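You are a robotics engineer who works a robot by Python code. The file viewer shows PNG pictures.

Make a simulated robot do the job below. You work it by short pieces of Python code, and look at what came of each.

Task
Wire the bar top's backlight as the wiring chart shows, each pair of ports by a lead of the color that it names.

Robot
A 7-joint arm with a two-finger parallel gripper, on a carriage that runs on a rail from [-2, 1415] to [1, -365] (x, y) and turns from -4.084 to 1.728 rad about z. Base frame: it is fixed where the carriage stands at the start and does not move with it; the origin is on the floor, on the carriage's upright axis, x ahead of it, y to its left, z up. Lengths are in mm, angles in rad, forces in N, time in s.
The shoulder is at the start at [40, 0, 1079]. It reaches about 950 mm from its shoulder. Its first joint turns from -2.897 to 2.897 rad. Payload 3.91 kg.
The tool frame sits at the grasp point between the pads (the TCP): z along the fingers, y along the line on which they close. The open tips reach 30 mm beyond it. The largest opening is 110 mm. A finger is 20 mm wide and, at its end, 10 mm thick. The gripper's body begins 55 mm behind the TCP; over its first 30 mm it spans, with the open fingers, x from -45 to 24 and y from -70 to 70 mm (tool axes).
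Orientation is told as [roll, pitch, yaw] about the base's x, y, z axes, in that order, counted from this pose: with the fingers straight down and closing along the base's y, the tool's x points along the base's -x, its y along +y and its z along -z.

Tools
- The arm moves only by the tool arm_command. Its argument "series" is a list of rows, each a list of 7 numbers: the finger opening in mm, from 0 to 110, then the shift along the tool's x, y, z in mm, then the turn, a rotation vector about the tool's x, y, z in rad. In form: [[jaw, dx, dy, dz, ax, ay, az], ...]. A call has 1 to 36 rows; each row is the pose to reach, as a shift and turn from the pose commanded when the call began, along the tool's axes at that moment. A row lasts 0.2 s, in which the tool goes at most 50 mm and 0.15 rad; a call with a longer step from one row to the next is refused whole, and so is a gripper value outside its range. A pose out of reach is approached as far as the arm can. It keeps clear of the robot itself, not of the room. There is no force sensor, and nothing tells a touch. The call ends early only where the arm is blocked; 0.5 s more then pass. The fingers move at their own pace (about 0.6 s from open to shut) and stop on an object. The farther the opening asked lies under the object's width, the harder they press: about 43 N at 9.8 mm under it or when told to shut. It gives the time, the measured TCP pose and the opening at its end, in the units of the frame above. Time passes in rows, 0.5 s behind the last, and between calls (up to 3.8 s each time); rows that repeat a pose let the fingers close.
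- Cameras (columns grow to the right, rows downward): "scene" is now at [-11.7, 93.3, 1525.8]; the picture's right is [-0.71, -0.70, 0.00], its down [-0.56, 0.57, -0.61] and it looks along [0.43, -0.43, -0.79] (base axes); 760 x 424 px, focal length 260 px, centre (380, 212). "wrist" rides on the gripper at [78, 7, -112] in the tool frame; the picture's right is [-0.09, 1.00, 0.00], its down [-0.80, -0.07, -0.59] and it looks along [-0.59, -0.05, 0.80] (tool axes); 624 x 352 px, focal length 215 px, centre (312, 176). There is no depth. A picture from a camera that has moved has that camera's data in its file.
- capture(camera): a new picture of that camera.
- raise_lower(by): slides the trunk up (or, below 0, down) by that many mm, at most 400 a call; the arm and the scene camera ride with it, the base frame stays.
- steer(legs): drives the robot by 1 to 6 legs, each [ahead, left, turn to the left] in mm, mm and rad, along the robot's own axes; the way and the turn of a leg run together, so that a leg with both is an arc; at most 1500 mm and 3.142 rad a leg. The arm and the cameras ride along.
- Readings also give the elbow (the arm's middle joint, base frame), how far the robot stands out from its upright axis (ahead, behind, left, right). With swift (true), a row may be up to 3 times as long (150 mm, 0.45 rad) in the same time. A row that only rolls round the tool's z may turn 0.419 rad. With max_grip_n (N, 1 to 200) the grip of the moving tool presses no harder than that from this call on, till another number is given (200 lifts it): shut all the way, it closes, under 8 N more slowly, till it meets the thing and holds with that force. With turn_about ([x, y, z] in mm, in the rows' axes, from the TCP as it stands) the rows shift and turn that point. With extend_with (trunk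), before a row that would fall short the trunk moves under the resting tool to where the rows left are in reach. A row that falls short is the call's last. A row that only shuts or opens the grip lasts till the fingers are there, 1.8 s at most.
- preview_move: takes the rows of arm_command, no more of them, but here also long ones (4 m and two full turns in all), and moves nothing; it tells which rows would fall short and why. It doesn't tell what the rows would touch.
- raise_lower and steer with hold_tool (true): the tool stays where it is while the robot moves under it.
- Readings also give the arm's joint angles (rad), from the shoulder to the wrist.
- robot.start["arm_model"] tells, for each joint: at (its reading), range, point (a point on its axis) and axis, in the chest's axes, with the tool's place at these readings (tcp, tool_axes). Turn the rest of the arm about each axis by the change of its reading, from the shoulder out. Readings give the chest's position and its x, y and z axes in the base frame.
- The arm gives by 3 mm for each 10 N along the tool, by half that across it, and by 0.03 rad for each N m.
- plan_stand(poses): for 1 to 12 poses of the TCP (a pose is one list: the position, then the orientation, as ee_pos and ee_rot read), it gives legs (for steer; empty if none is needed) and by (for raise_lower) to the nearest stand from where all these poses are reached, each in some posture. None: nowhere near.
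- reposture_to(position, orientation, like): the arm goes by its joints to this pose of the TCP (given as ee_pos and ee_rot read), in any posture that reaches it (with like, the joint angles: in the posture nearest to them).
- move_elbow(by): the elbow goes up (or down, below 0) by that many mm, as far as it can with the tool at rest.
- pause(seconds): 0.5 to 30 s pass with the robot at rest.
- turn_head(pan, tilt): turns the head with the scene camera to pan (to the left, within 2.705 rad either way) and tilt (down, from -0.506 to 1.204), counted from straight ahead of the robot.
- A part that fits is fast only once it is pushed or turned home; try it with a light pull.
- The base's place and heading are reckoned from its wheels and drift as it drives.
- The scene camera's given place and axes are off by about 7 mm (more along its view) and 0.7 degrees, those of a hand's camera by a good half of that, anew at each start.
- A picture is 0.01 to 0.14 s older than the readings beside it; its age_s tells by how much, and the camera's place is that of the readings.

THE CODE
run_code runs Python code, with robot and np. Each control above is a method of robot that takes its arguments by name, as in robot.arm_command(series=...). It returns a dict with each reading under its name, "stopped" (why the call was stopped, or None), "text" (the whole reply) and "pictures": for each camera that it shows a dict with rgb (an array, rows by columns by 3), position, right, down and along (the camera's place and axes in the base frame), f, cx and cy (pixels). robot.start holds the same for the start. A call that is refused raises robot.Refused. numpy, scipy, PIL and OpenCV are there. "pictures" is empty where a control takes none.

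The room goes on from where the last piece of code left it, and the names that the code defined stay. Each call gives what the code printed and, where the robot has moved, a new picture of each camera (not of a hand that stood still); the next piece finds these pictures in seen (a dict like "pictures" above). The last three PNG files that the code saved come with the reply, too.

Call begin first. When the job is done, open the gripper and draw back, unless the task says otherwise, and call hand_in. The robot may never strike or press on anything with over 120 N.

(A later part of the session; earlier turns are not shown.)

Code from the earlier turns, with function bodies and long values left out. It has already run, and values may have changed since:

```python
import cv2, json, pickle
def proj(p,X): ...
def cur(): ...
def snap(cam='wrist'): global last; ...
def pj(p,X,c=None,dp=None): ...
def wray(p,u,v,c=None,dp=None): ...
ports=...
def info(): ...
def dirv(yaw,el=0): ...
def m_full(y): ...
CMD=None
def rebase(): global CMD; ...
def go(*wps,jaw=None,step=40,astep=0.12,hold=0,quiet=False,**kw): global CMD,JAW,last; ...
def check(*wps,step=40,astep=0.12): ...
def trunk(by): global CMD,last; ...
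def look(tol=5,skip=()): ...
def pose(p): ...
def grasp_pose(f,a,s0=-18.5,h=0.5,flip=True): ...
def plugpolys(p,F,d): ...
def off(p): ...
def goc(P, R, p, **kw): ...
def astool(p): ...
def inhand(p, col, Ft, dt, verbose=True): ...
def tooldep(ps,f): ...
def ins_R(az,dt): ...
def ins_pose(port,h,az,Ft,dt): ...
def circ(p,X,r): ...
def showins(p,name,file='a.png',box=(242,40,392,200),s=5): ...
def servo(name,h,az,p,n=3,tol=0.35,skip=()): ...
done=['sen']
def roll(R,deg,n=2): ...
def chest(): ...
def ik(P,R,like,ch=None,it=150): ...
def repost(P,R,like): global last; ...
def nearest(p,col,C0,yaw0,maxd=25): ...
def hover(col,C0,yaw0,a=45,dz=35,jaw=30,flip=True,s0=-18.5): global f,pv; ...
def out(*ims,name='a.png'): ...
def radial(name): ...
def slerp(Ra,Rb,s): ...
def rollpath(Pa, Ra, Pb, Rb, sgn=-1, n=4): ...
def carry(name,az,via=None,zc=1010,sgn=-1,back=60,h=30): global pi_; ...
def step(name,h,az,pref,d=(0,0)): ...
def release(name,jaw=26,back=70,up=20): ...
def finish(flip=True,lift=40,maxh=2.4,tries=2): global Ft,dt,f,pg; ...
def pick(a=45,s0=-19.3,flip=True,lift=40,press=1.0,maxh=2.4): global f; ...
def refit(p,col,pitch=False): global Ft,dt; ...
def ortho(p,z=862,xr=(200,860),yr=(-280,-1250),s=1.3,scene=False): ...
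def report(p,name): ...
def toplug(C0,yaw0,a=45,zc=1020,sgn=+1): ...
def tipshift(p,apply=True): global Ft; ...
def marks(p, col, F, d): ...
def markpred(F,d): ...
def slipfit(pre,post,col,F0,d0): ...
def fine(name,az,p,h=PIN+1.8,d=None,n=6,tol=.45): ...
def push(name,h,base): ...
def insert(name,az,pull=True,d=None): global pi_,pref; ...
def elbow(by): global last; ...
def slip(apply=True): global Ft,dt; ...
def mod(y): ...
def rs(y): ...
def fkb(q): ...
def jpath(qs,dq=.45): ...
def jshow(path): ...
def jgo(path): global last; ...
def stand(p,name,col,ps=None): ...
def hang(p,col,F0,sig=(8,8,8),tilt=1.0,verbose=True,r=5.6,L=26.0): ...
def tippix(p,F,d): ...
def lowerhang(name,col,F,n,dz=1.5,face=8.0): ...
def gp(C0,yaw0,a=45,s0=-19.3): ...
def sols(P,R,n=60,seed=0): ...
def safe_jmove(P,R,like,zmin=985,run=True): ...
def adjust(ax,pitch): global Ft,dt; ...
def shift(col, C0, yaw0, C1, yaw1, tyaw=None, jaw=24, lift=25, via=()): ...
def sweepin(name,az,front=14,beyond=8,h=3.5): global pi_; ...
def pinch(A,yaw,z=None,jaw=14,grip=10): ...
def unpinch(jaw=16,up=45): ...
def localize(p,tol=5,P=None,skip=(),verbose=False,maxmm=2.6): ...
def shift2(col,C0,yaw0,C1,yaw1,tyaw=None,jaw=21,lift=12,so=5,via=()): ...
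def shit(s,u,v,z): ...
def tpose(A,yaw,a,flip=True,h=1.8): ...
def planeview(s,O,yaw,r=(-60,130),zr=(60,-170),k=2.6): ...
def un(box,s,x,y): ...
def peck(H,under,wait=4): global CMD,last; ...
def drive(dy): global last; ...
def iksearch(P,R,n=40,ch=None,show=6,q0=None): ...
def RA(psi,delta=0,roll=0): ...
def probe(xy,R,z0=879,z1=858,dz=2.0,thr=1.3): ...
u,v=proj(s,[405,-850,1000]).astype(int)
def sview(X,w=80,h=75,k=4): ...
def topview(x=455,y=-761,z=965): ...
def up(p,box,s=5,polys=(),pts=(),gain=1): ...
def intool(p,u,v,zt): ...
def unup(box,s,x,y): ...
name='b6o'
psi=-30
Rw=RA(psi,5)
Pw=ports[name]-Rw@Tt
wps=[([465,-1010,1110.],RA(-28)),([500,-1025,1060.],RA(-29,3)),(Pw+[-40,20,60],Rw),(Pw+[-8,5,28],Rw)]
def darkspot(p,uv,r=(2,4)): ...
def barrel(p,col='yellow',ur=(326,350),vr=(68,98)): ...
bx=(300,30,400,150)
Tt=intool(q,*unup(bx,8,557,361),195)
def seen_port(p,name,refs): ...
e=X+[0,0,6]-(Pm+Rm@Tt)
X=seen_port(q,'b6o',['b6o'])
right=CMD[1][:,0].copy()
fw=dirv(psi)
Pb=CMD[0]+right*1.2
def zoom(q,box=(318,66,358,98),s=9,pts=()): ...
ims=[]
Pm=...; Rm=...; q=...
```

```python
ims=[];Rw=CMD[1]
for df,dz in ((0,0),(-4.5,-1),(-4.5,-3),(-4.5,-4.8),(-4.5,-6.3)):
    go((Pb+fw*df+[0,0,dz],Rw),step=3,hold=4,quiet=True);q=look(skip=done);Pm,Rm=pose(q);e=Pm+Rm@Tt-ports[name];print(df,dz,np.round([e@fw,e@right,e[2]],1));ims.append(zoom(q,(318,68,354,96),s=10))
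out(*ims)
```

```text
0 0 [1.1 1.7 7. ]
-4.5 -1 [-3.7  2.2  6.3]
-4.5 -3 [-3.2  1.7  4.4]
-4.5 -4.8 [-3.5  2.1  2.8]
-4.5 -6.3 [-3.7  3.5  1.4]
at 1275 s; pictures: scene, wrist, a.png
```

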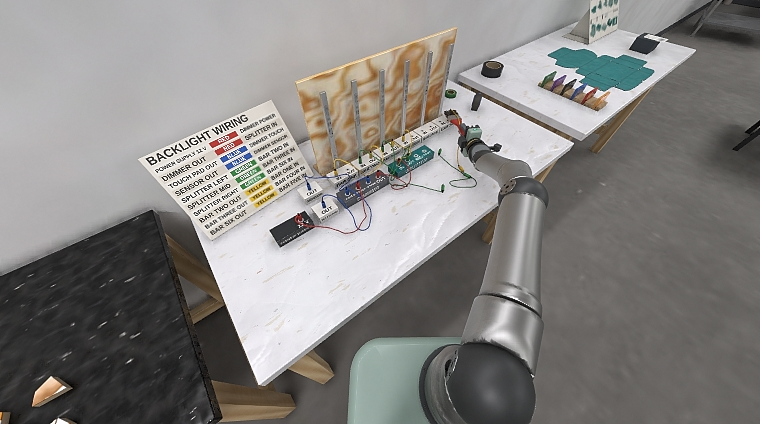

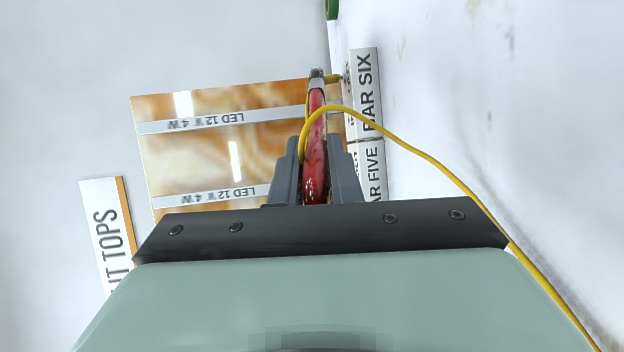

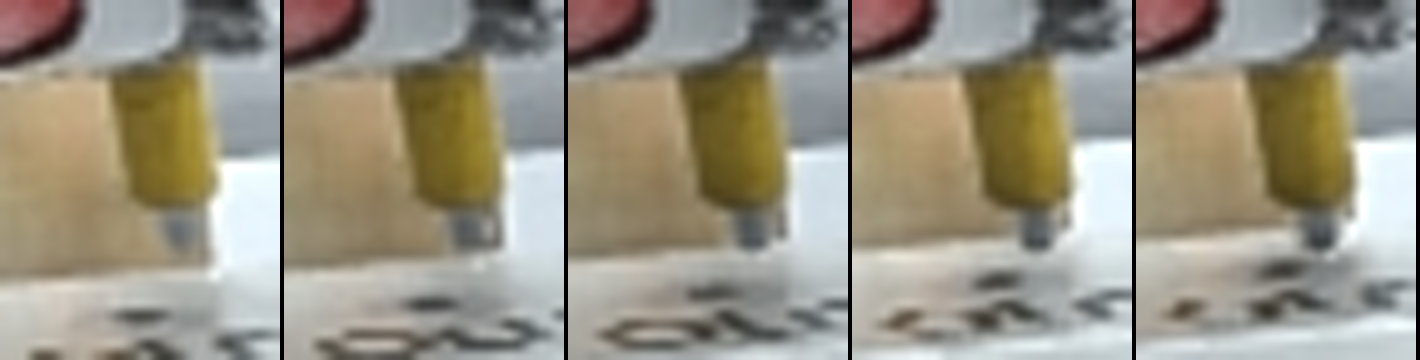

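```python
s=snap('scene');print(s['position'])
Rv=RA(22,5);Pv=np.array([300,-560,1520.])-Rv[:,2]*190
wps=[(Pb+[-30,15,60],Rw),([480,-1010,1130.],RA(-25,5)),([330,-880,1300.],RA(-5,5)),(Pv+[40,-80,-60],RA(15,5)),(Pv,Rv)];check(*wps)
S=iksearch(Pv,Rv,n=10,show=2)
```

```text
[ 101.9 -258.4 1593.8]
every row is in reach
[-0.34 -0.58 -0.97  1.78 -2.12 -1.65  0.12] margin 0.35 elbow [-157. -366. 1476.] wrist [ -65. -707. 1554.]
[-0.16 -0.45 -0.94  1.78  1.13  1.79 -2.98] margin 0.02 elbow [-110. -353. 1497.] wrist [ -65. -707. 1554.]
at 1277 s; pictures: scene, wrist
```

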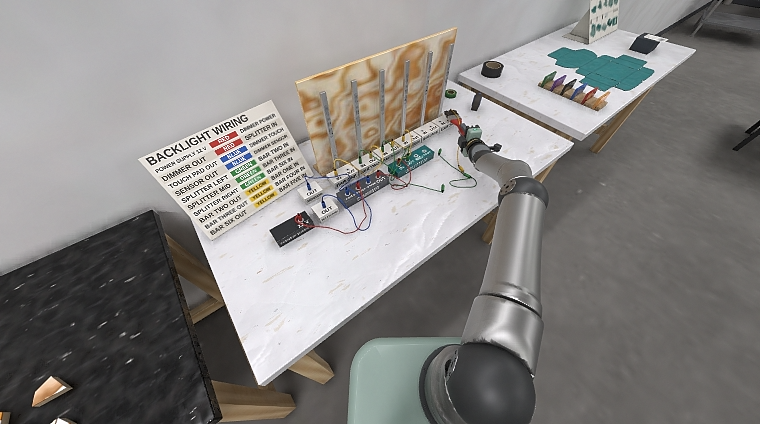

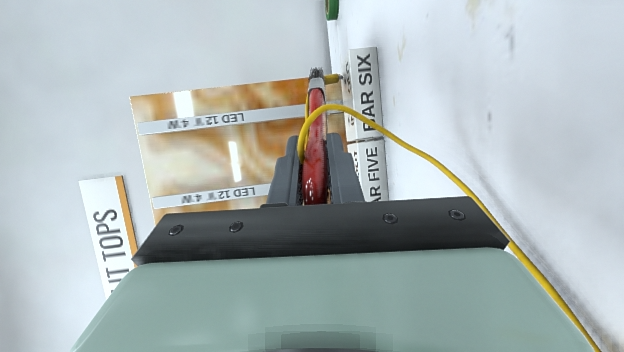

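```python
go(*wps,step=14,astep=.06,hold=2)
Rv2=RA(32,5);E2=np.array([235,-430,1588.]);w2=[(E2-Rv2[:,2]*190,Rv2)];check(*w2);go(*w2,step=10,astep=.05,hold=3)
r=robot.turn_head(pan=-0.25,tilt=0.1);last=robot.pause(seconds=2)
s=snap('scene');q=snap();print(s['position']);u,v=proj(s,E2).astype(int);print(u,v)
out(cv2.resize(s['rgb'][max(v-45,0):v+75,u-50:u+90],None,fx=7,fy=7,interpolation=cv2.INTER_CUBIC),zoom(q,(310,62,354,100),s=10))
```

```text
pos [332.4, -878.7, 1300.9] err [2.4 1.3 0.9] [-0.003  0.01  -0.005] gap 15.6 q [ 1.27  0.4   0.69  1.84 -1.64 -1.05 -0.61]
pos [127.1, -629.2, 1537.3] err [2.6 1.7 0.7] [-0.006  0.013 -0.001] gap 15.6 q [ 0.23 -0.29 -0.75  1.78 -1.87 -1.99 -0.04]
would fall short: row 3, 4 (row 3: the arm would meet the robot's body; short by 19.0 mm and 0.017 rad; another posture of the arm reaches the last pose; with extend_with the robot looks for a place from which the rows are in reach)
pos [98.1, -572.6, 1576.4] err [ 23.6 -42.3 -28.2] [-0.002  0.005 -0.071] gap 15.5 q [ 0.05 -0.46 -0.79  1.72 -1.92 -1.99  0.15]
clock: 1295.9
ee_pos: [98.1, -572.6, 1576.4]
ee_rot: [-1.478, -0.001, 2.058]
finger_gap: 15.5
joint angles: [0.049, -0.463, -0.789, 1.723, -1.923, -1.993, 0.152]
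elbow: [-96.4, -318.4, 1497.0]
out of reach, approached as far as the arm can: row 9 (row 9: the arm would meet the robot's body; short by 9.0 mm and 0.017 rad)
joints allow a turn about the tool's z of: [2.793, 0.0]
trunk travel left (down, up): [-590.0, 0.0]
robot x, y, heading: [-0.6, -367.2, -0.651]
stands out: [241.0, 1307.0, 1654.0, 344.0]
chest position: [0.7, -370.1, 1145.1]
chest axes: [[0.7943, -0.6075, 0.0001], [0.6075, 0.7943, 0.0], [0.0, 0.0001, 1.0]]
head pan, tilt: [-0.002, 0.901]
Traceback (most recent call last):
  File "code173", line 2, in <module>
    Rv2=RA(32,5);E2=np.array([235,-430,1588.]);w2=[(E2-Rv2[:,2]*190,Rv2)];check(*w2);go(*w2,step=10,astep=.05,hold=3)
                                                                                     ~~^^^^^^^^^^^^^^^^^^^^^^^^^^^^^^
  File "code19", line 28, in go
    print(r['text']);rebase();raise RuntimeError('stopped: %s'%r['stopped'])
                              ^^^^^^^^^^^^^^^^^^^^^^^^^^^^^^^^^^^^^^^^^^^^^^
RuntimeError: stopped: None
at 1296 s; pictures: scene, wrist
```

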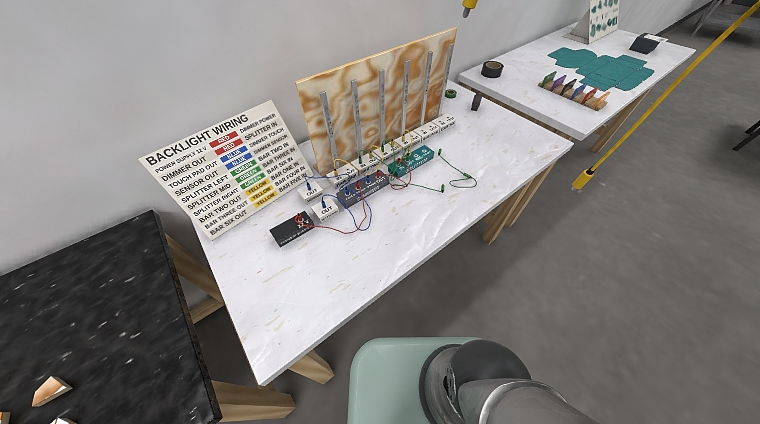

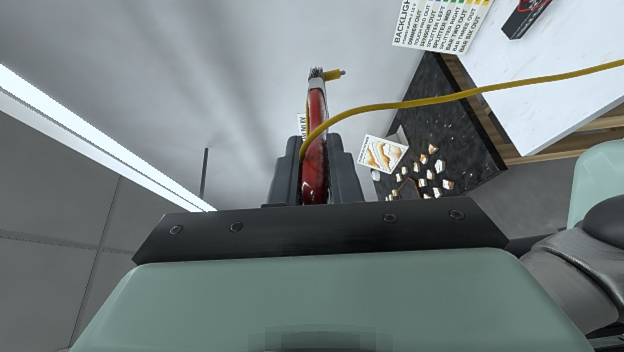

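```python
r=robot.turn_head(pan=-0.25,tilt=0.1);last=robot.pause(seconds=2)
s=snap('scene');q=snap();Pm,Rm=pose(q);E=Pm+Rm@[0,5,187];print(s['position'],E);u,v=proj(s,E).astype(int);print(u,v)
out(cv2.resize(s['rgb'][max(v-45,0):v+75,u-50:u+90],None,fx=7,fy=7,interpolation=cv2.INTER_CUBIC),zoom(q,(310,62,354,100),s=10))
```

```text
[ 100.1 -287.8 1670.1] [ 262.41089477 -485.62854217 1553.69350455]
375 300
at 1302 s; pictures: scene, wrist, a.png
```

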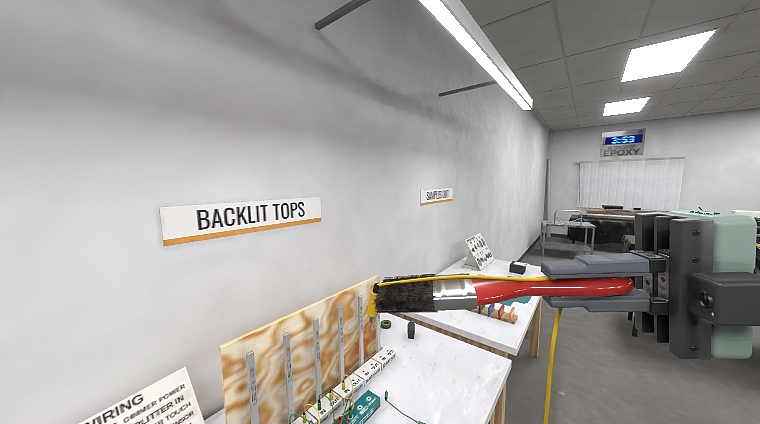

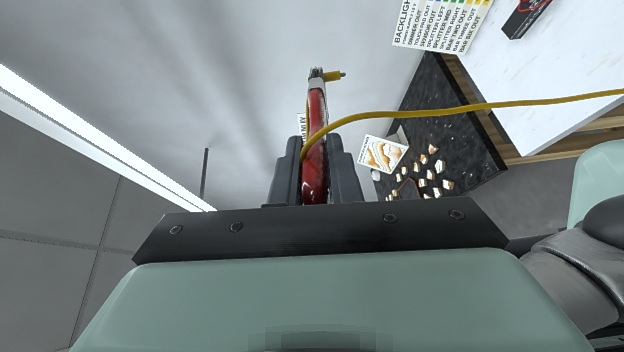

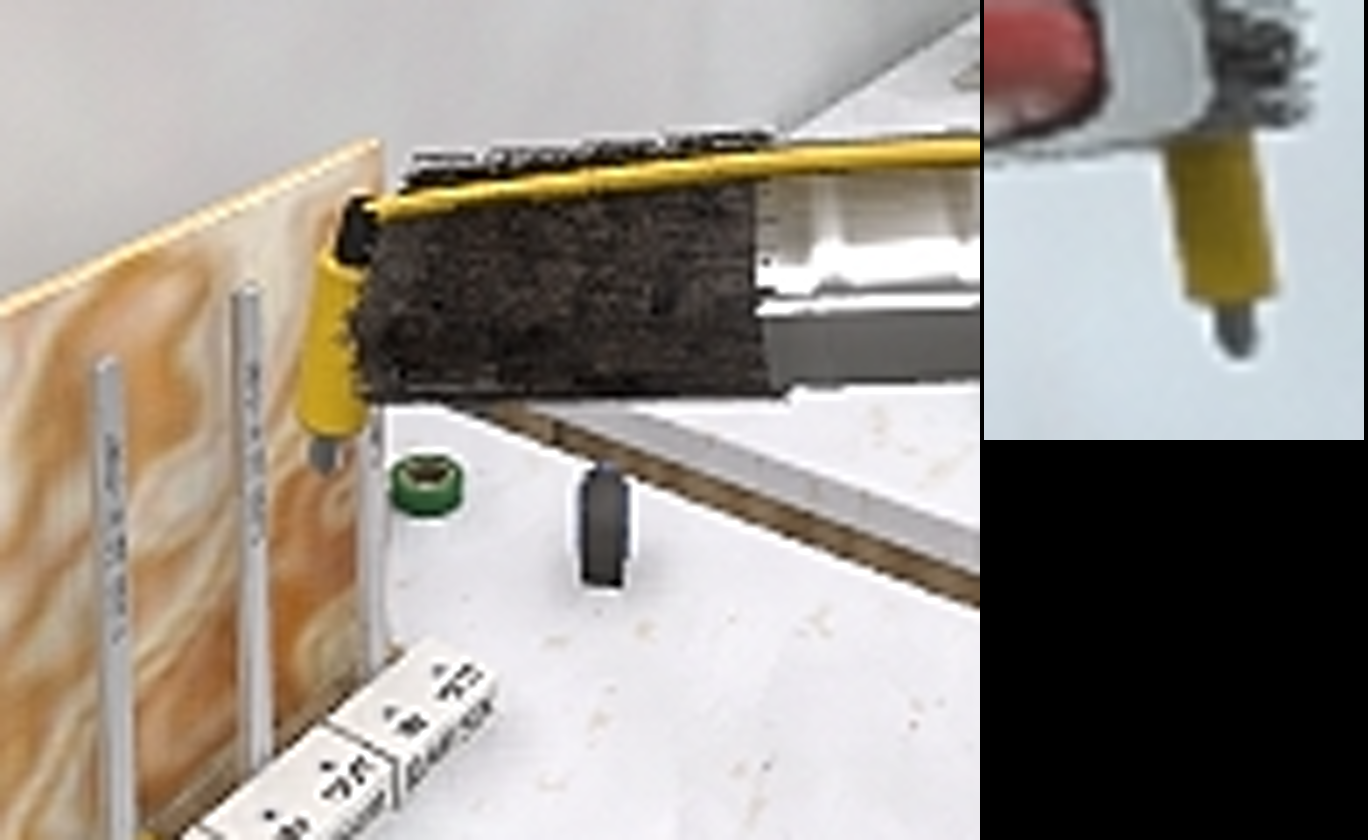

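```python
go((Pv,Rv),step=10,astep=.05,quiet=True);r=robot.turn_head(pan=0.0,tilt=0.9)
psi=-30;Rw=RA(psi,4.5);Tt=intool(q,*unup((310,62,354,100),10,256,360),199.5);print(Tt);Pw=ports['b6o']-Rw@Tt
wps=[(Pv+[40,-80,-60],RA(15,5)),([330,-880,1300.],RA(-5,5)),([450,-1005,1170.],RA(-27,5))];go(*wps,step=14,astep=.06,hold=2);last=robot.pause(seconds=4)
wps=[([450,-1005,1110.],RA(-28,5)),([490,-1020,1060.],RA(-29,5)),(Pw+[-40,20,60],Rw),(Pw+[-5,3,20],Rw)];check(*wps)
go(*wps,step=10,astep=.06,hold=5);q=look(skip=done);Pm,Rm=pose(q)
out(up(q,(310,55,375,115),11,pts=[pj(q,Pm+Rm@Tt),pj(q,ports['b6o'])]))
```

```text
[ 12.26610944  43.8016676  199.5       ]
pos [374.9, -927.1, 1254.3] err [-0.1 -0.2  3. ] [-0.001  0.002 -0.001] gap 15.4 q [-1.73 -0.76 -2.02  1.79 -1.68 -0.57 -0.78]
pos [450.7, -1005.5, 1172.6] err [ 0.7 -0.5  2.6] [ 0.002 -0.001 -0.001] gap 15.4 q [-2.03 -0.98 -2.16  1.59 -1.05 -0.41 -1.44]
every row is in reach
pos [604.9, -1053.4, 978.4] err [0.3 0.6 3. ] [ 0.002 -0.001  0.003] gap 15.4 q [-2.56 -1.47 -2.43  0.88 -1.04 -0.47 -1.41]
at 1331 s; pictures: scene, wrist, a.png
```

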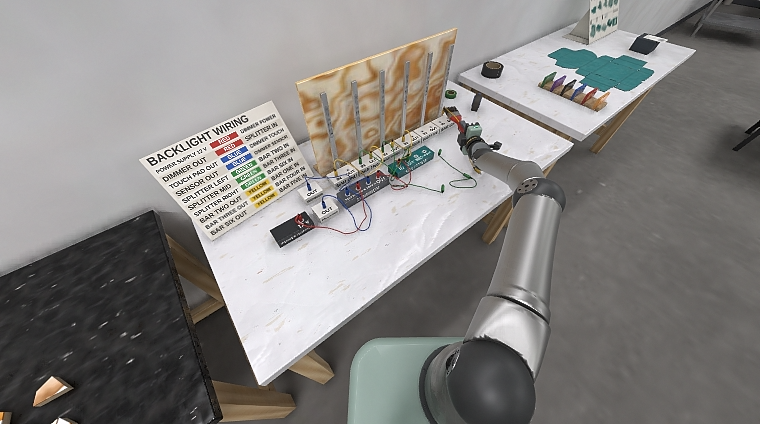

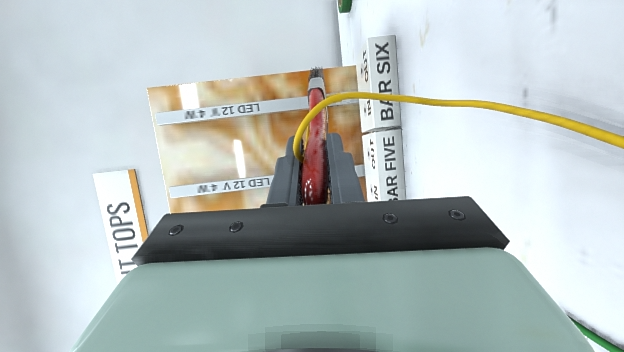

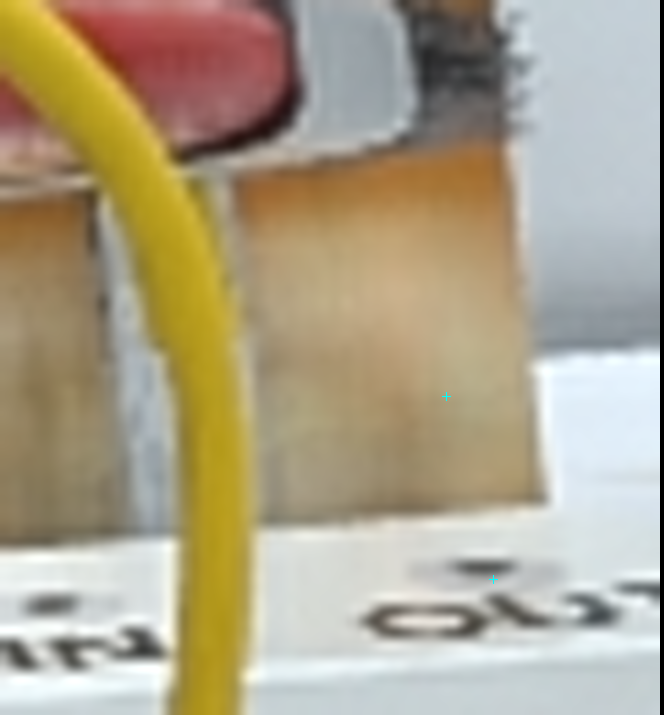

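```python
go((CMD[0]+[-70,30,90],Rw),step=8,hold=3);q=snap()
out(up(q,(280,50,380,170),6),sview(CMD[0]+Rw[:,2]*110,30,30,11))
```

```text
pos [534.3, -1022.9, 1069.4] err [-0.3  1.1  4. ] [ 0.001 -0.003  0.003] gap 15.5 q [-2.3  -1.21 -2.3   1.36 -0.83 -0.49 -1.69]
at 1339 s; pictures: scene, wrist, a.png
```

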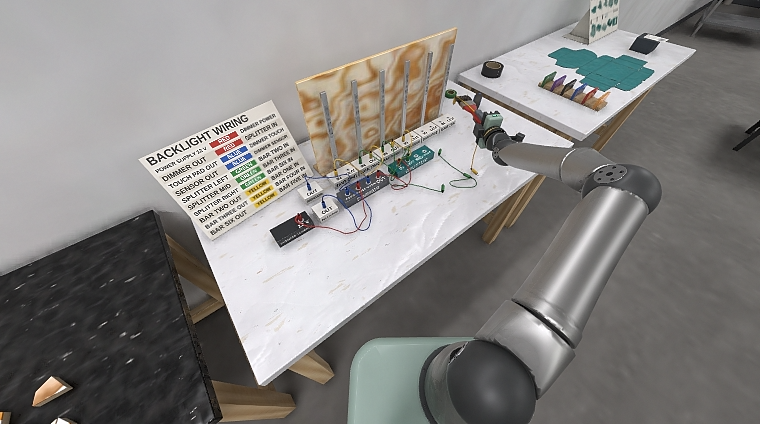

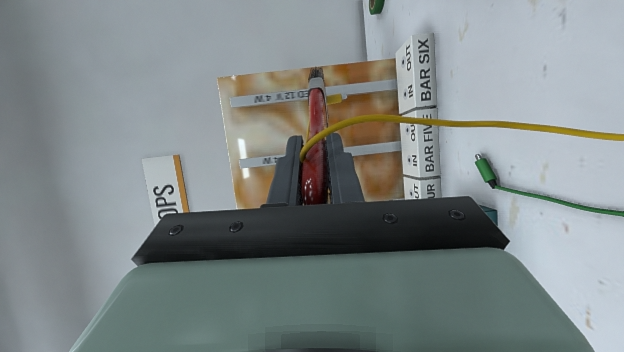

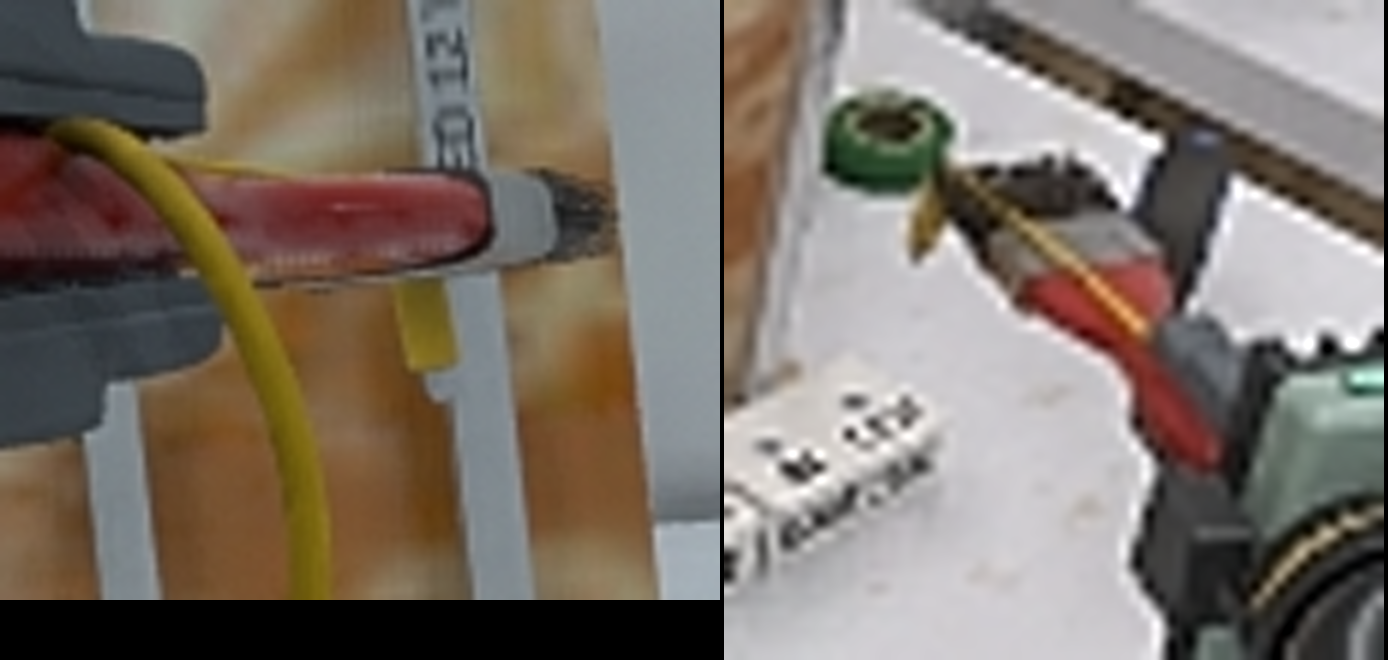

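```python
go((CMD[0]+[-30,10,50],Rw),step=6,hold=1,quiet=True);trunk(-120);info()
q=snap();Fl=intool(q,*unup((280,50,380,170),6,431,368),197);print(Fl)
out(up(q,(280,50,380,170),5),sview(CMD[0]+Rw[:,2]*110,40,35,8))
```

```text
chest [0.4, -369.0, 1026.1] None
q [-2.187, -1.11, -2.213, 1.482, -0.791, -0.447, -1.724] elbow [50.2, -744.1, 1170.6] chest [0.4, -369.0, 1026.1]
[-17.61534252  37.30106211 197.        ]
at 1347 s; pictures: scene, wrist, a.png
```

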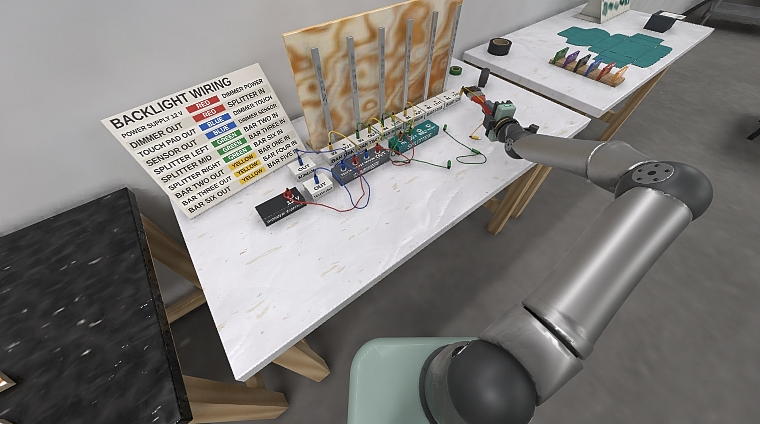

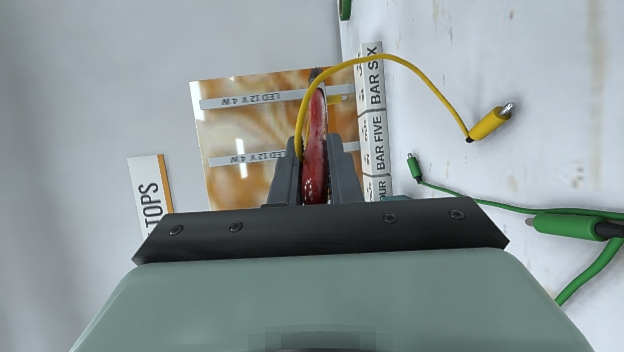

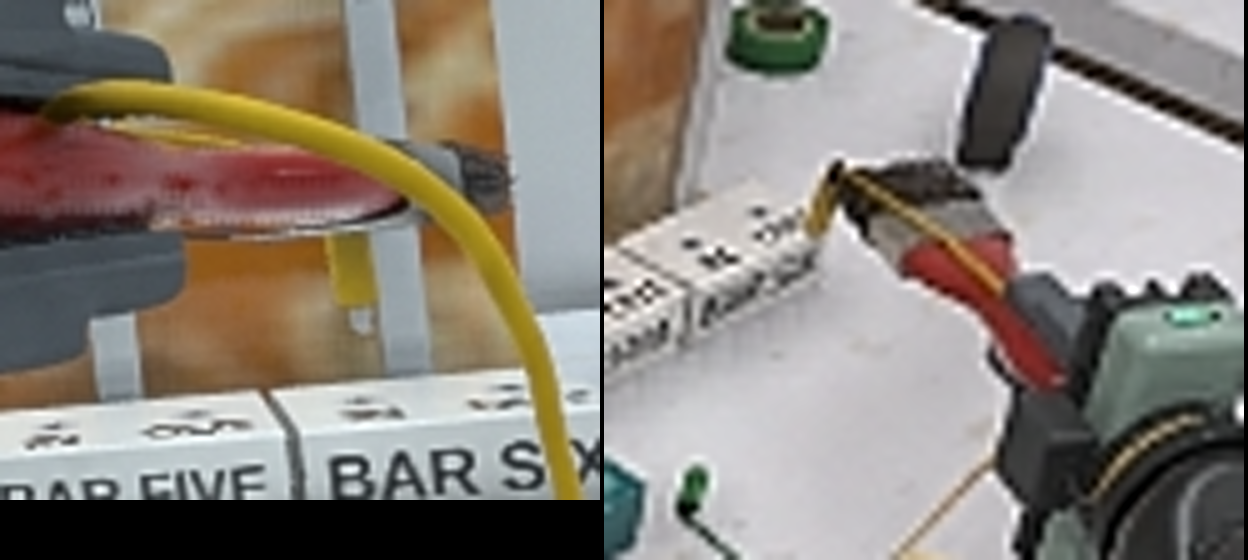

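```python
Tt=Fl+np.array([0,9,1.5]);Pw=ports['b6o']-Rw@Tt;print(Pw)
wps=[([510,-1015,1135.],Rw),(Pw+[-5,-10,185],Rw)];check(*wps);go(*wps,step=7,hold=4,quiet=True);last=robot.pause(seconds=4)
go((Pw+[-5,-10,120],Rw),(Pw+[-3,2,20],Rw),step=6,hold=5);q=look(skip=done);Pm,Rm=pose(q)
out(up(q,(310,65,375,125),11,pts=[pj(q,Pm+Rm@Tt),pj(q,ports['b6o'])]))
```

```text
[  595.66616543 -1083.4715821    957.76705724]
every row is in reach
pos [590.2, -1086.6, 1021.7] err [-2.5 -5.1 43.9] [ 0.006  0.016 -0.006] gap 15.5 q [-2.38 -1.48 -1.74  0.87 -0.62  0.04 -2.34]
clock: 1368.6
ee_pos: [590.2, -1086.6, 1021.7]
ee_rot: [-1.475, 0.003, 1.041]
finger_gap: 15.5
joint angles: [-2.382, -1.475, -1.742, 0.871, -0.623, 0.037, -2.337]
elbow: [127.2, -760.2, 1059.1]
out of reach, approached as far as the arm can: row 22 (row 22: joint 2, 7 at its end (1 is at the shoulder); short by 8.0 mm and 0.017 rad)
joints allow a turn about the tool's z of: [6.283, -0.524]
trunk travel left (down, up): [-470.0, 120.0]
robot x, y, heading: [-0.6, -367.2, -0.651]
stands out: [937.0, 1307.0, 1654.0, 329.0]
chest position: [0.5, -368.8, 1027.9]
chest axes: [[0.7943, -0.6075, -0.0001], [0.6075, 0.7943, 0.0], [0.0001, 0.0, 1.0]]
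head pan, tilt: [-0.002, 0.901]
Traceback (most recent call last):
  File "code178", line 3, in <module>
    go((Pw+[-5,-10,120],Rw),(Pw+[-3,2,20],Rw),step=6,hold=5);q=look(skip=done);Pm,Rm=pose(q)
    ~~^^^^^^^^^^^^^^^^^^^^^^^^^^^^^^^^^^^^^^^^^^^^^^^^^^^^^^
  File "code19", line 28, in go
    print(r['text']);rebase();raise RuntimeError('stopped: %s'%r['stopped'])
                              ^^^^^^^^^^^^^^^^^^^^^^^^^^^^^^^^^^^^^^^^^^^^^^
RuntimeError: stopped: None
at 1369 s; pictures: scene, wrist
```

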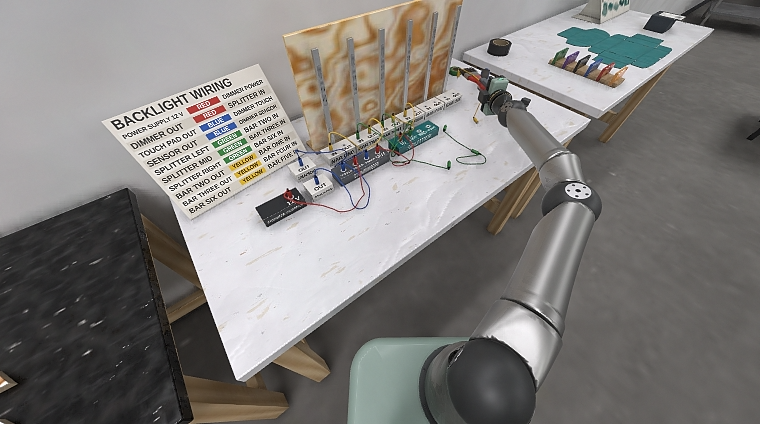

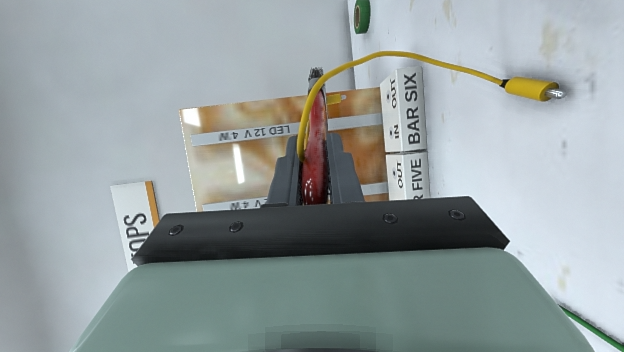

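```python
last=robot.move_elbow(by=90);rebase();info()
last=robot.raise_lower(by=-70,hold_tool=True);rebase();info();print(last['ee_pos'],last['stopped'])
check((Pw+[-3,2,20],Rw),(Pw+[15,-8,-12],Rw),step=6)
q=snap();out(up(q,(310,65,375,125),8))
```

```text
q [-2.382, -1.473, -1.745, 0.871, -0.62, 0.035, -2.339] elbow [127.8, -759.0, 1059.4] chest [0.5, -368.8, 1027.9]
q [-2.382, -1.473, -1.745, 0.871, -0.62, 0.035, -2.339] elbow [127.8, -759.0, 1059.4] chest [0.5, -368.8, 1027.9]
[591.2, -1085.9, 1020.7] None
would fall short: row 1, 2, 3, 4, 5, 6, 7, 8, 9, 10, 11, 12, 13, 14, 15 (row 1: joint 2 at its end (1 is at the shoulder); short by 5.0 mm and 0.0 rad; another posture of the arm reaches the last pose; with extend_with the robot looks for a place from which the rows are in reach)
at 1374 s; pictures: scene, wrist, a.png
```

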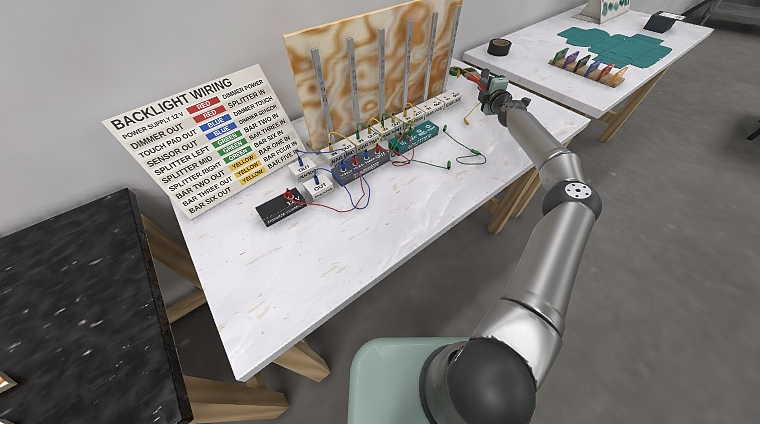

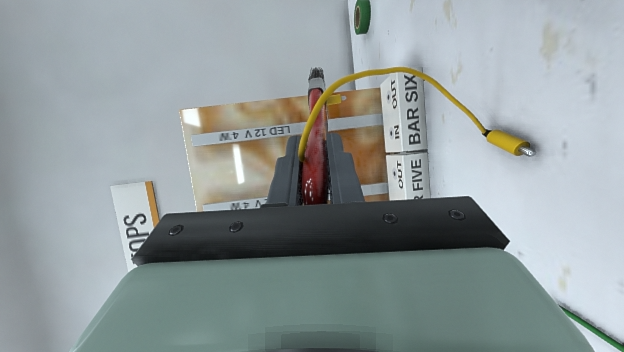

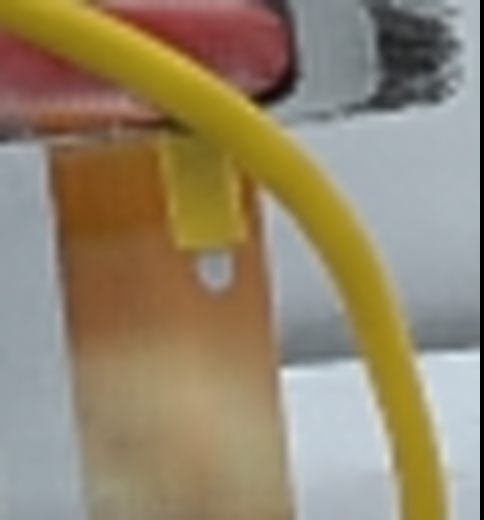

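```python
go((Pw+[-6,-2,120],Rw),step=6,hold=1);last=robot.move_elbow(by=70);rebase();info()
go((Pw+[-5,2,135],Rw),step=6,hold=1,quiet=True);trunk(-110);info();print(last['ee_pos'])
check((Pw+[-3,2,20],Rw),(Pw+[15,-8,-12],Rw),step=6)
q=look(skip=done);Pm,Rm=pose(q);out(up(q,(310,65,375,125),10,pts=[pj(q,Pm+Rm@Tt),pj(q,ports['b6o'])]))
```

```text
pos [589.2, -1085.6, 1079.0] err [-0.5 -0.1  1.2] [-0.003  0.003 -0.001] gap 15.6 q [-2.39 -1.38 -1.77  0.85 -0.6   0.08 -2.28]
q [-2.389, -1.372, -1.792, 0.855, -0.435, 0.068, -2.414] elbow [130.9, -754.4, 1096.3] chest [0.5, -368.7, 1028.2]
chest [-0.1, -370.0, 919.4] None
q [-2.391, -1.337, -1.82, 0.862, -0.328, 0.075, -2.48] elbow [130.1, -753.1, 999.3] chest [-0.1, -370.0, 919.4]
[590.1, -1081.6, 983.9]
every row is in reach
at 1384 s; pictures: scene, wrist, a.png
```

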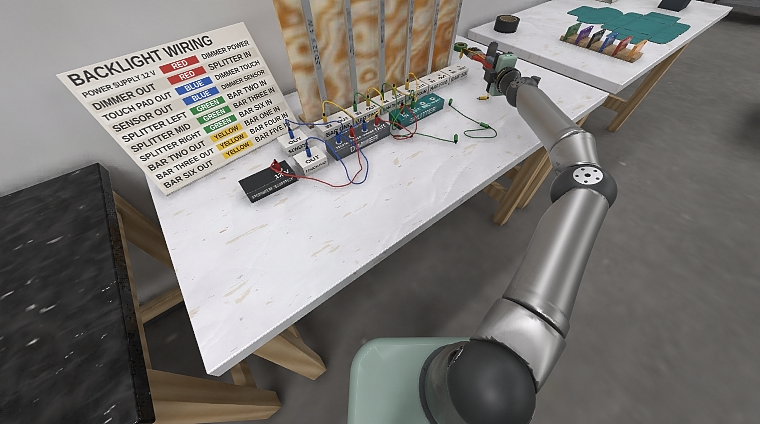

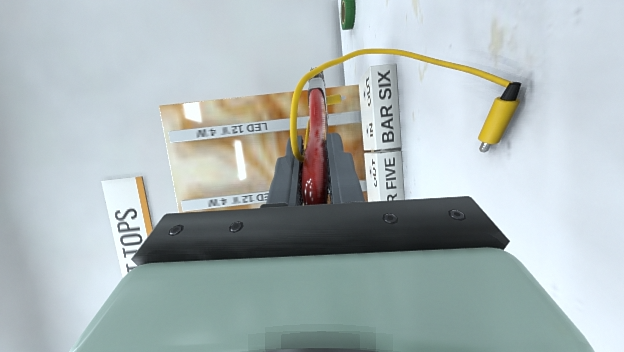

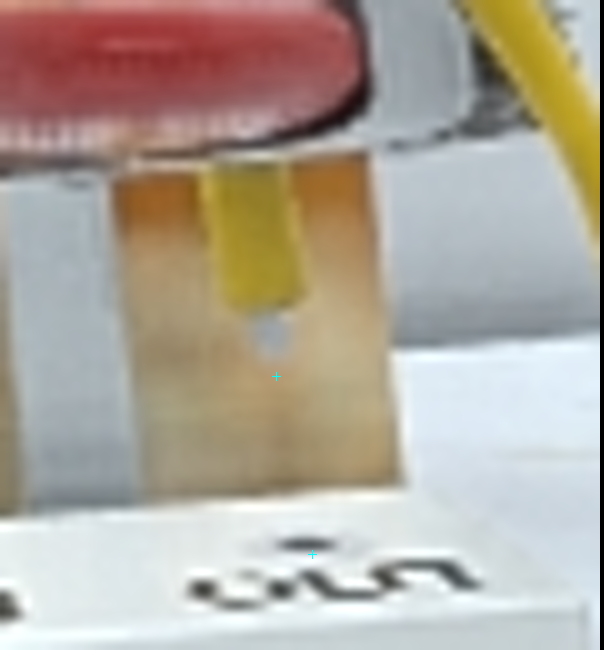

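```python
for i in range(3):
    last=robot.move_elbow(by=60);rebase();info()
    if abs(last['joint angles'][5])>.3: break
print(last['ee_pos'])
q=look(skip=done);Pm,Rm=pose(q);out(up(q,(310,65,375,125),10,pts=[pj(q,Pm+Rm@Tt),pj(q,ports['b6o'])]))
```

```text
q [-2.395, -1.321, -1.857, 0.862, -0.072, 0.072, -2.702] elbow [128.8, -753.0, 999.7] chest [0.7, -368.7, 918.7]
q [-2.395, -1.321, -1.857, 0.862, -0.073, 0.072, -2.7] elbow [128.8, -753.0, 999.7] chest [0.7, -368.8, 918.8]
q [-2.395, -1.321, -1.857, 0.862, -0.073, 0.072, -2.7] elbow [128.8, -753.0, 999.7] chest [0.7, -368.8, 918.8]
[589.9, -1081.6, 983.4]
at 1390 s; pictures: scene, wrist, a.png
```

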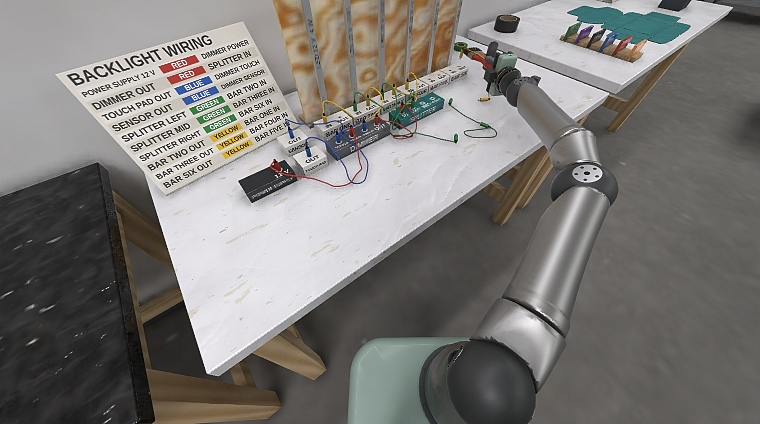

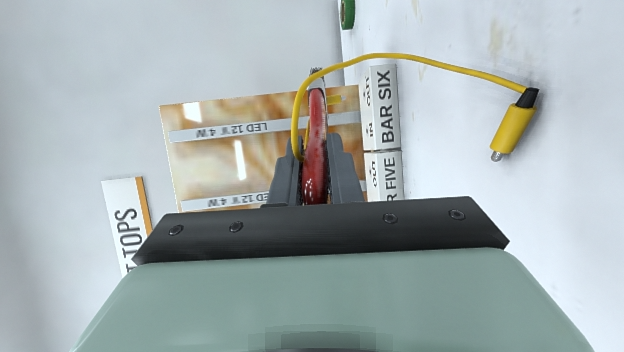

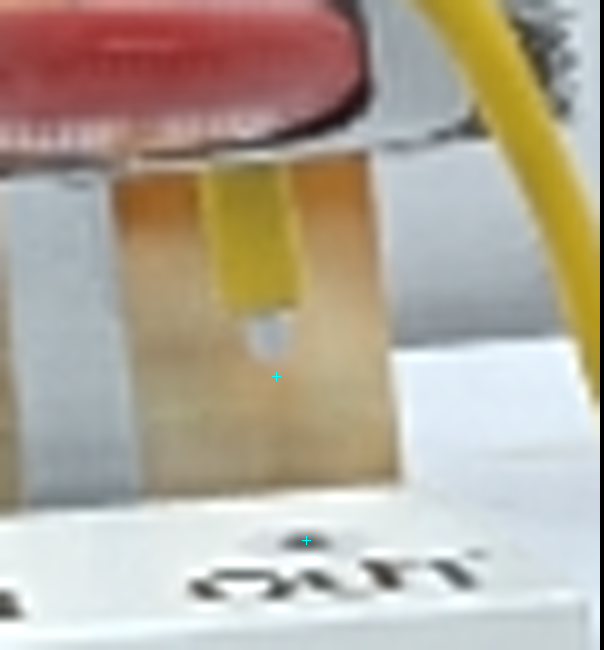

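```python
Tp=ports['b6o']+[-25,15,40]
def at(Tp,psi,dl=4.5,T=None): R=RA(psi,dl);return Tp-R@(Tt if T is None else T),R
go(at(Tp,-30),step=5,quiet=True)
go(*[at(Tp,a) for a in (-27,-24,-21,-18,-15)],step=8,astep=.03,hold=1);
for i in range(2):
    last=robot.move_elbow(by=60);rebase();info()
q=look(skip=done);out(up(q,(310,65,375,125),8))
```

```text
pos [556.5, -1111.9, 997.3] err [ 1.   5.2 -0.5] [ 0.002 -0.003 -0.023] gap 15.6 q [-2.61 -1.44 -1.7   0.15 -0.08  0.77 -2.9 ]
q [-2.611, -1.436, -1.703, 0.148, -0.075, 0.771, -2.896] elbow [211.3, -727.8, 966.4] chest [-0.1, -369.7, 918.7]
q [-2.611, -1.436, -1.703, 0.148, -0.075, 0.771, -2.896] elbow [211.1, -729.4, 967.8] chest [-0.1, -369.7, 918.7]
at 1400 s; pictures: scene, wrist, a.png
```

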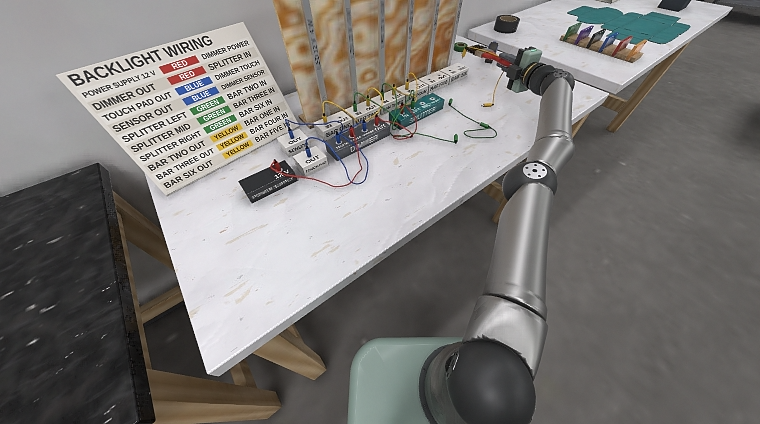

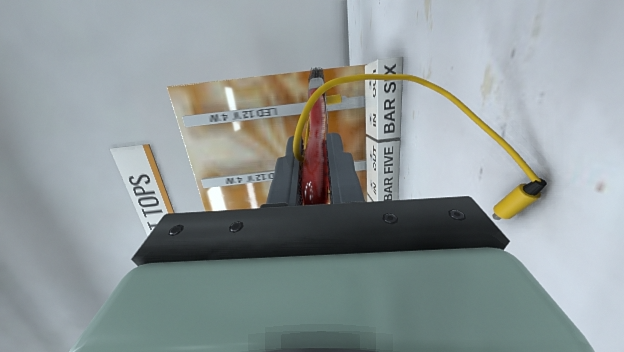

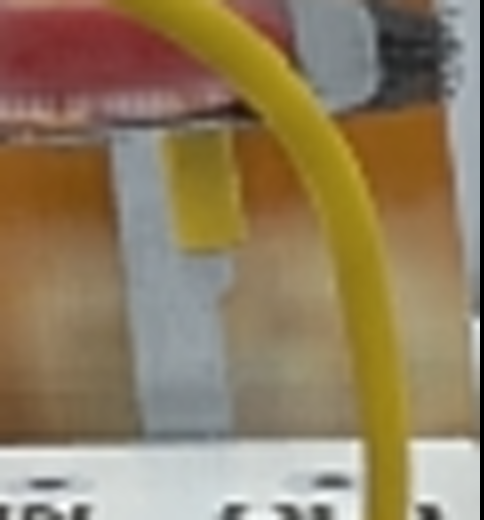

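```python
go(*[at(Tp,a) for a in (-18,-21,-24,-27,-30,-33,-36,-39,-42)],step=8,astep=.03,hold=1);info()
for i in range(2):
    last=robot.move_elbow(by=60);rebase();info()
q=look(skip=done);out(up(q,(310,65,375,125),8))
```

```text
pos [591.1, -1033.3, 997.5] err [-0.5  0.2 -0.3] [ 0.001 -0.005  0.004] gap 15.6 q [-2.43 -1.06 -2.17  1.2   0.14 -0.36 -2.5 ]
q [-2.426, -1.056, -2.168, 1.201, 0.138, -0.356, -2.499] elbow [132.9, -720.0, 1089.4] chest [-0.1, -369.7, 919.1]
q [-2.566, -0.934, -2.503, 1.201, -0.101, -0.351, -1.977] elbow [164.9, -693.7, 1122.6] chest [-0.2, -369.8, 919.2]
q [-2.566, -0.934, -2.501, 1.201, -0.099, -0.351, -1.979] elbow [164.9, -693.7, 1122.6] chest [-0.1, -369.7, 919.2]
at 1409 s; pictures: scene, wrist, a.png
```

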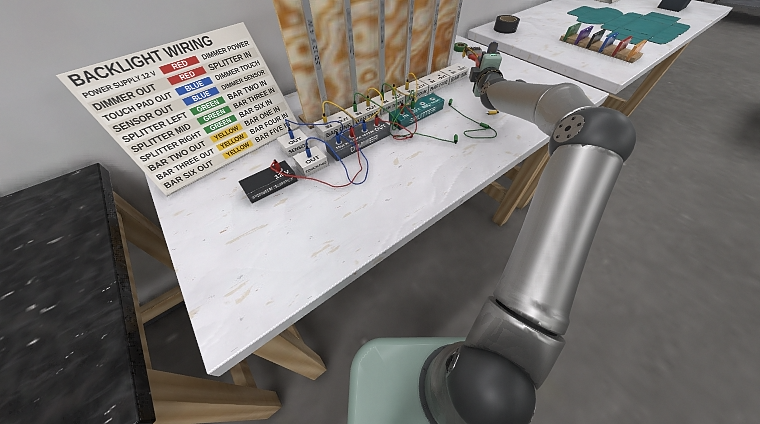

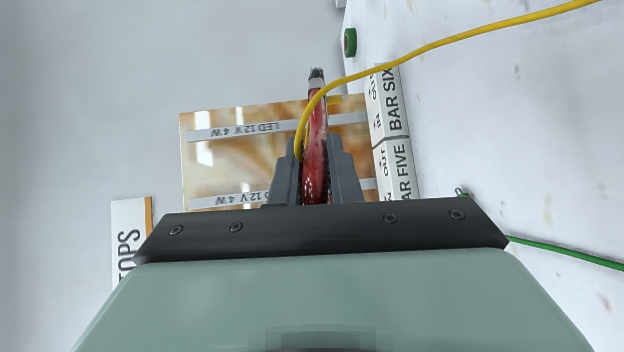

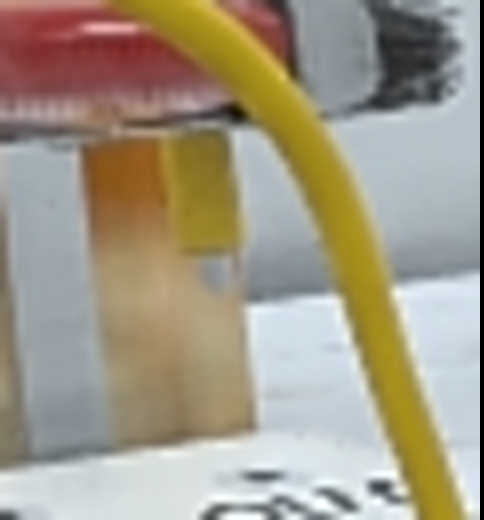

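```python
psi=-40;Tt=intool(q,346.6,98.1,198.5);print(Tt)
go(at(ports['b6o']+[0,0,25],psi),at(ports['b6o']+[0,0,9],psi),step=5,astep=.02,hold=4);Rw=CMD[1];fw=dirv(psi);right=dirv(psi-90)
q=look(skip=done);Pm,Rm=pose(q);e=Pm+Rm@Tt-ports['b6o'];print(q['nloc'],np.round([e@fw,e@right,e[2]],1))
out(up(q,(320,78,365,118),16,pts=[pj(q,Pm+Rm@Tt),pj(q,ports['b6o']),pj(q,Pm+Rm@Tt-[0,0,e[2]])]))
```

```text
[-18.58752248  44.86994721 198.5       ]
pos [612.6, -1055.2, 966.6] err [ 0.7 -0.6  1.3] [-0.003  0.006 -0.008] gap 15.6 q [-2.52 -1.13 -2.26  1.03 -0.05 -0.27 -2.3 ]
0 [0.9 2.2 9.7]
at 1417 s; pictures: scene, wrist, a.png
```

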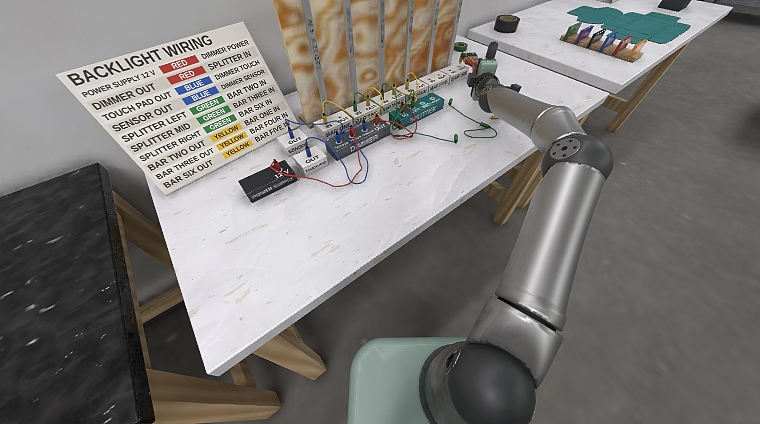

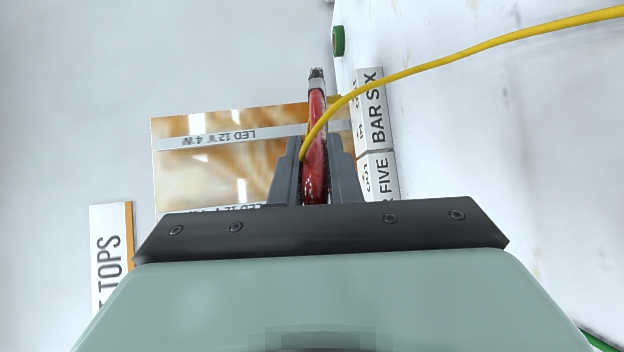

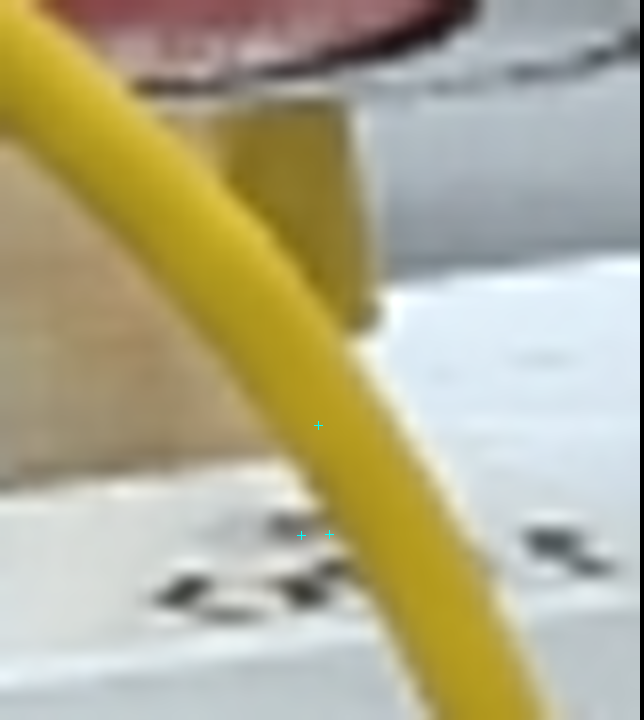

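```python
go((CMD[0]+[0,0,12],Rw),step=5,quiet=True);P9=CMD[0].copy()
trunk(175);last=robot.pause(seconds=6);trunk(-175)
go((P9-[0,0,12]-right*2,Rw),step=5,astep=.02,hold=4)
q=look(skip=done);Pm,Rm=pose(q);e=Pm+Rm@Tt-ports['b6o'];print(q['nloc'],np.round([e@fw,e@right,e[2]],1))
out(up(q,(320,78,365,118),16,pts=[pj(q,Pm+Rm@Tt),pj(q,ports['b6o']),pj(q,Pm+Rm@Tt-[0,0,e[2]])]))
```

```text
chest [-0.8, -368.7, 1092.3] None
chest [-0.3, -369.4, 922.5] None
pos [613.8, -1052.7, 963.9] err [ 0.7  0.4 -1.4] [ 0.004 -0.007  0.   ] gap 15.5 q [-2.51 -1.15 -2.24  1.03 -0.08 -0.28 -2.3 ]
0 [ 0.6 -3.4  9.5]
at 1435 s; pictures: scene, wrist, a.png
```

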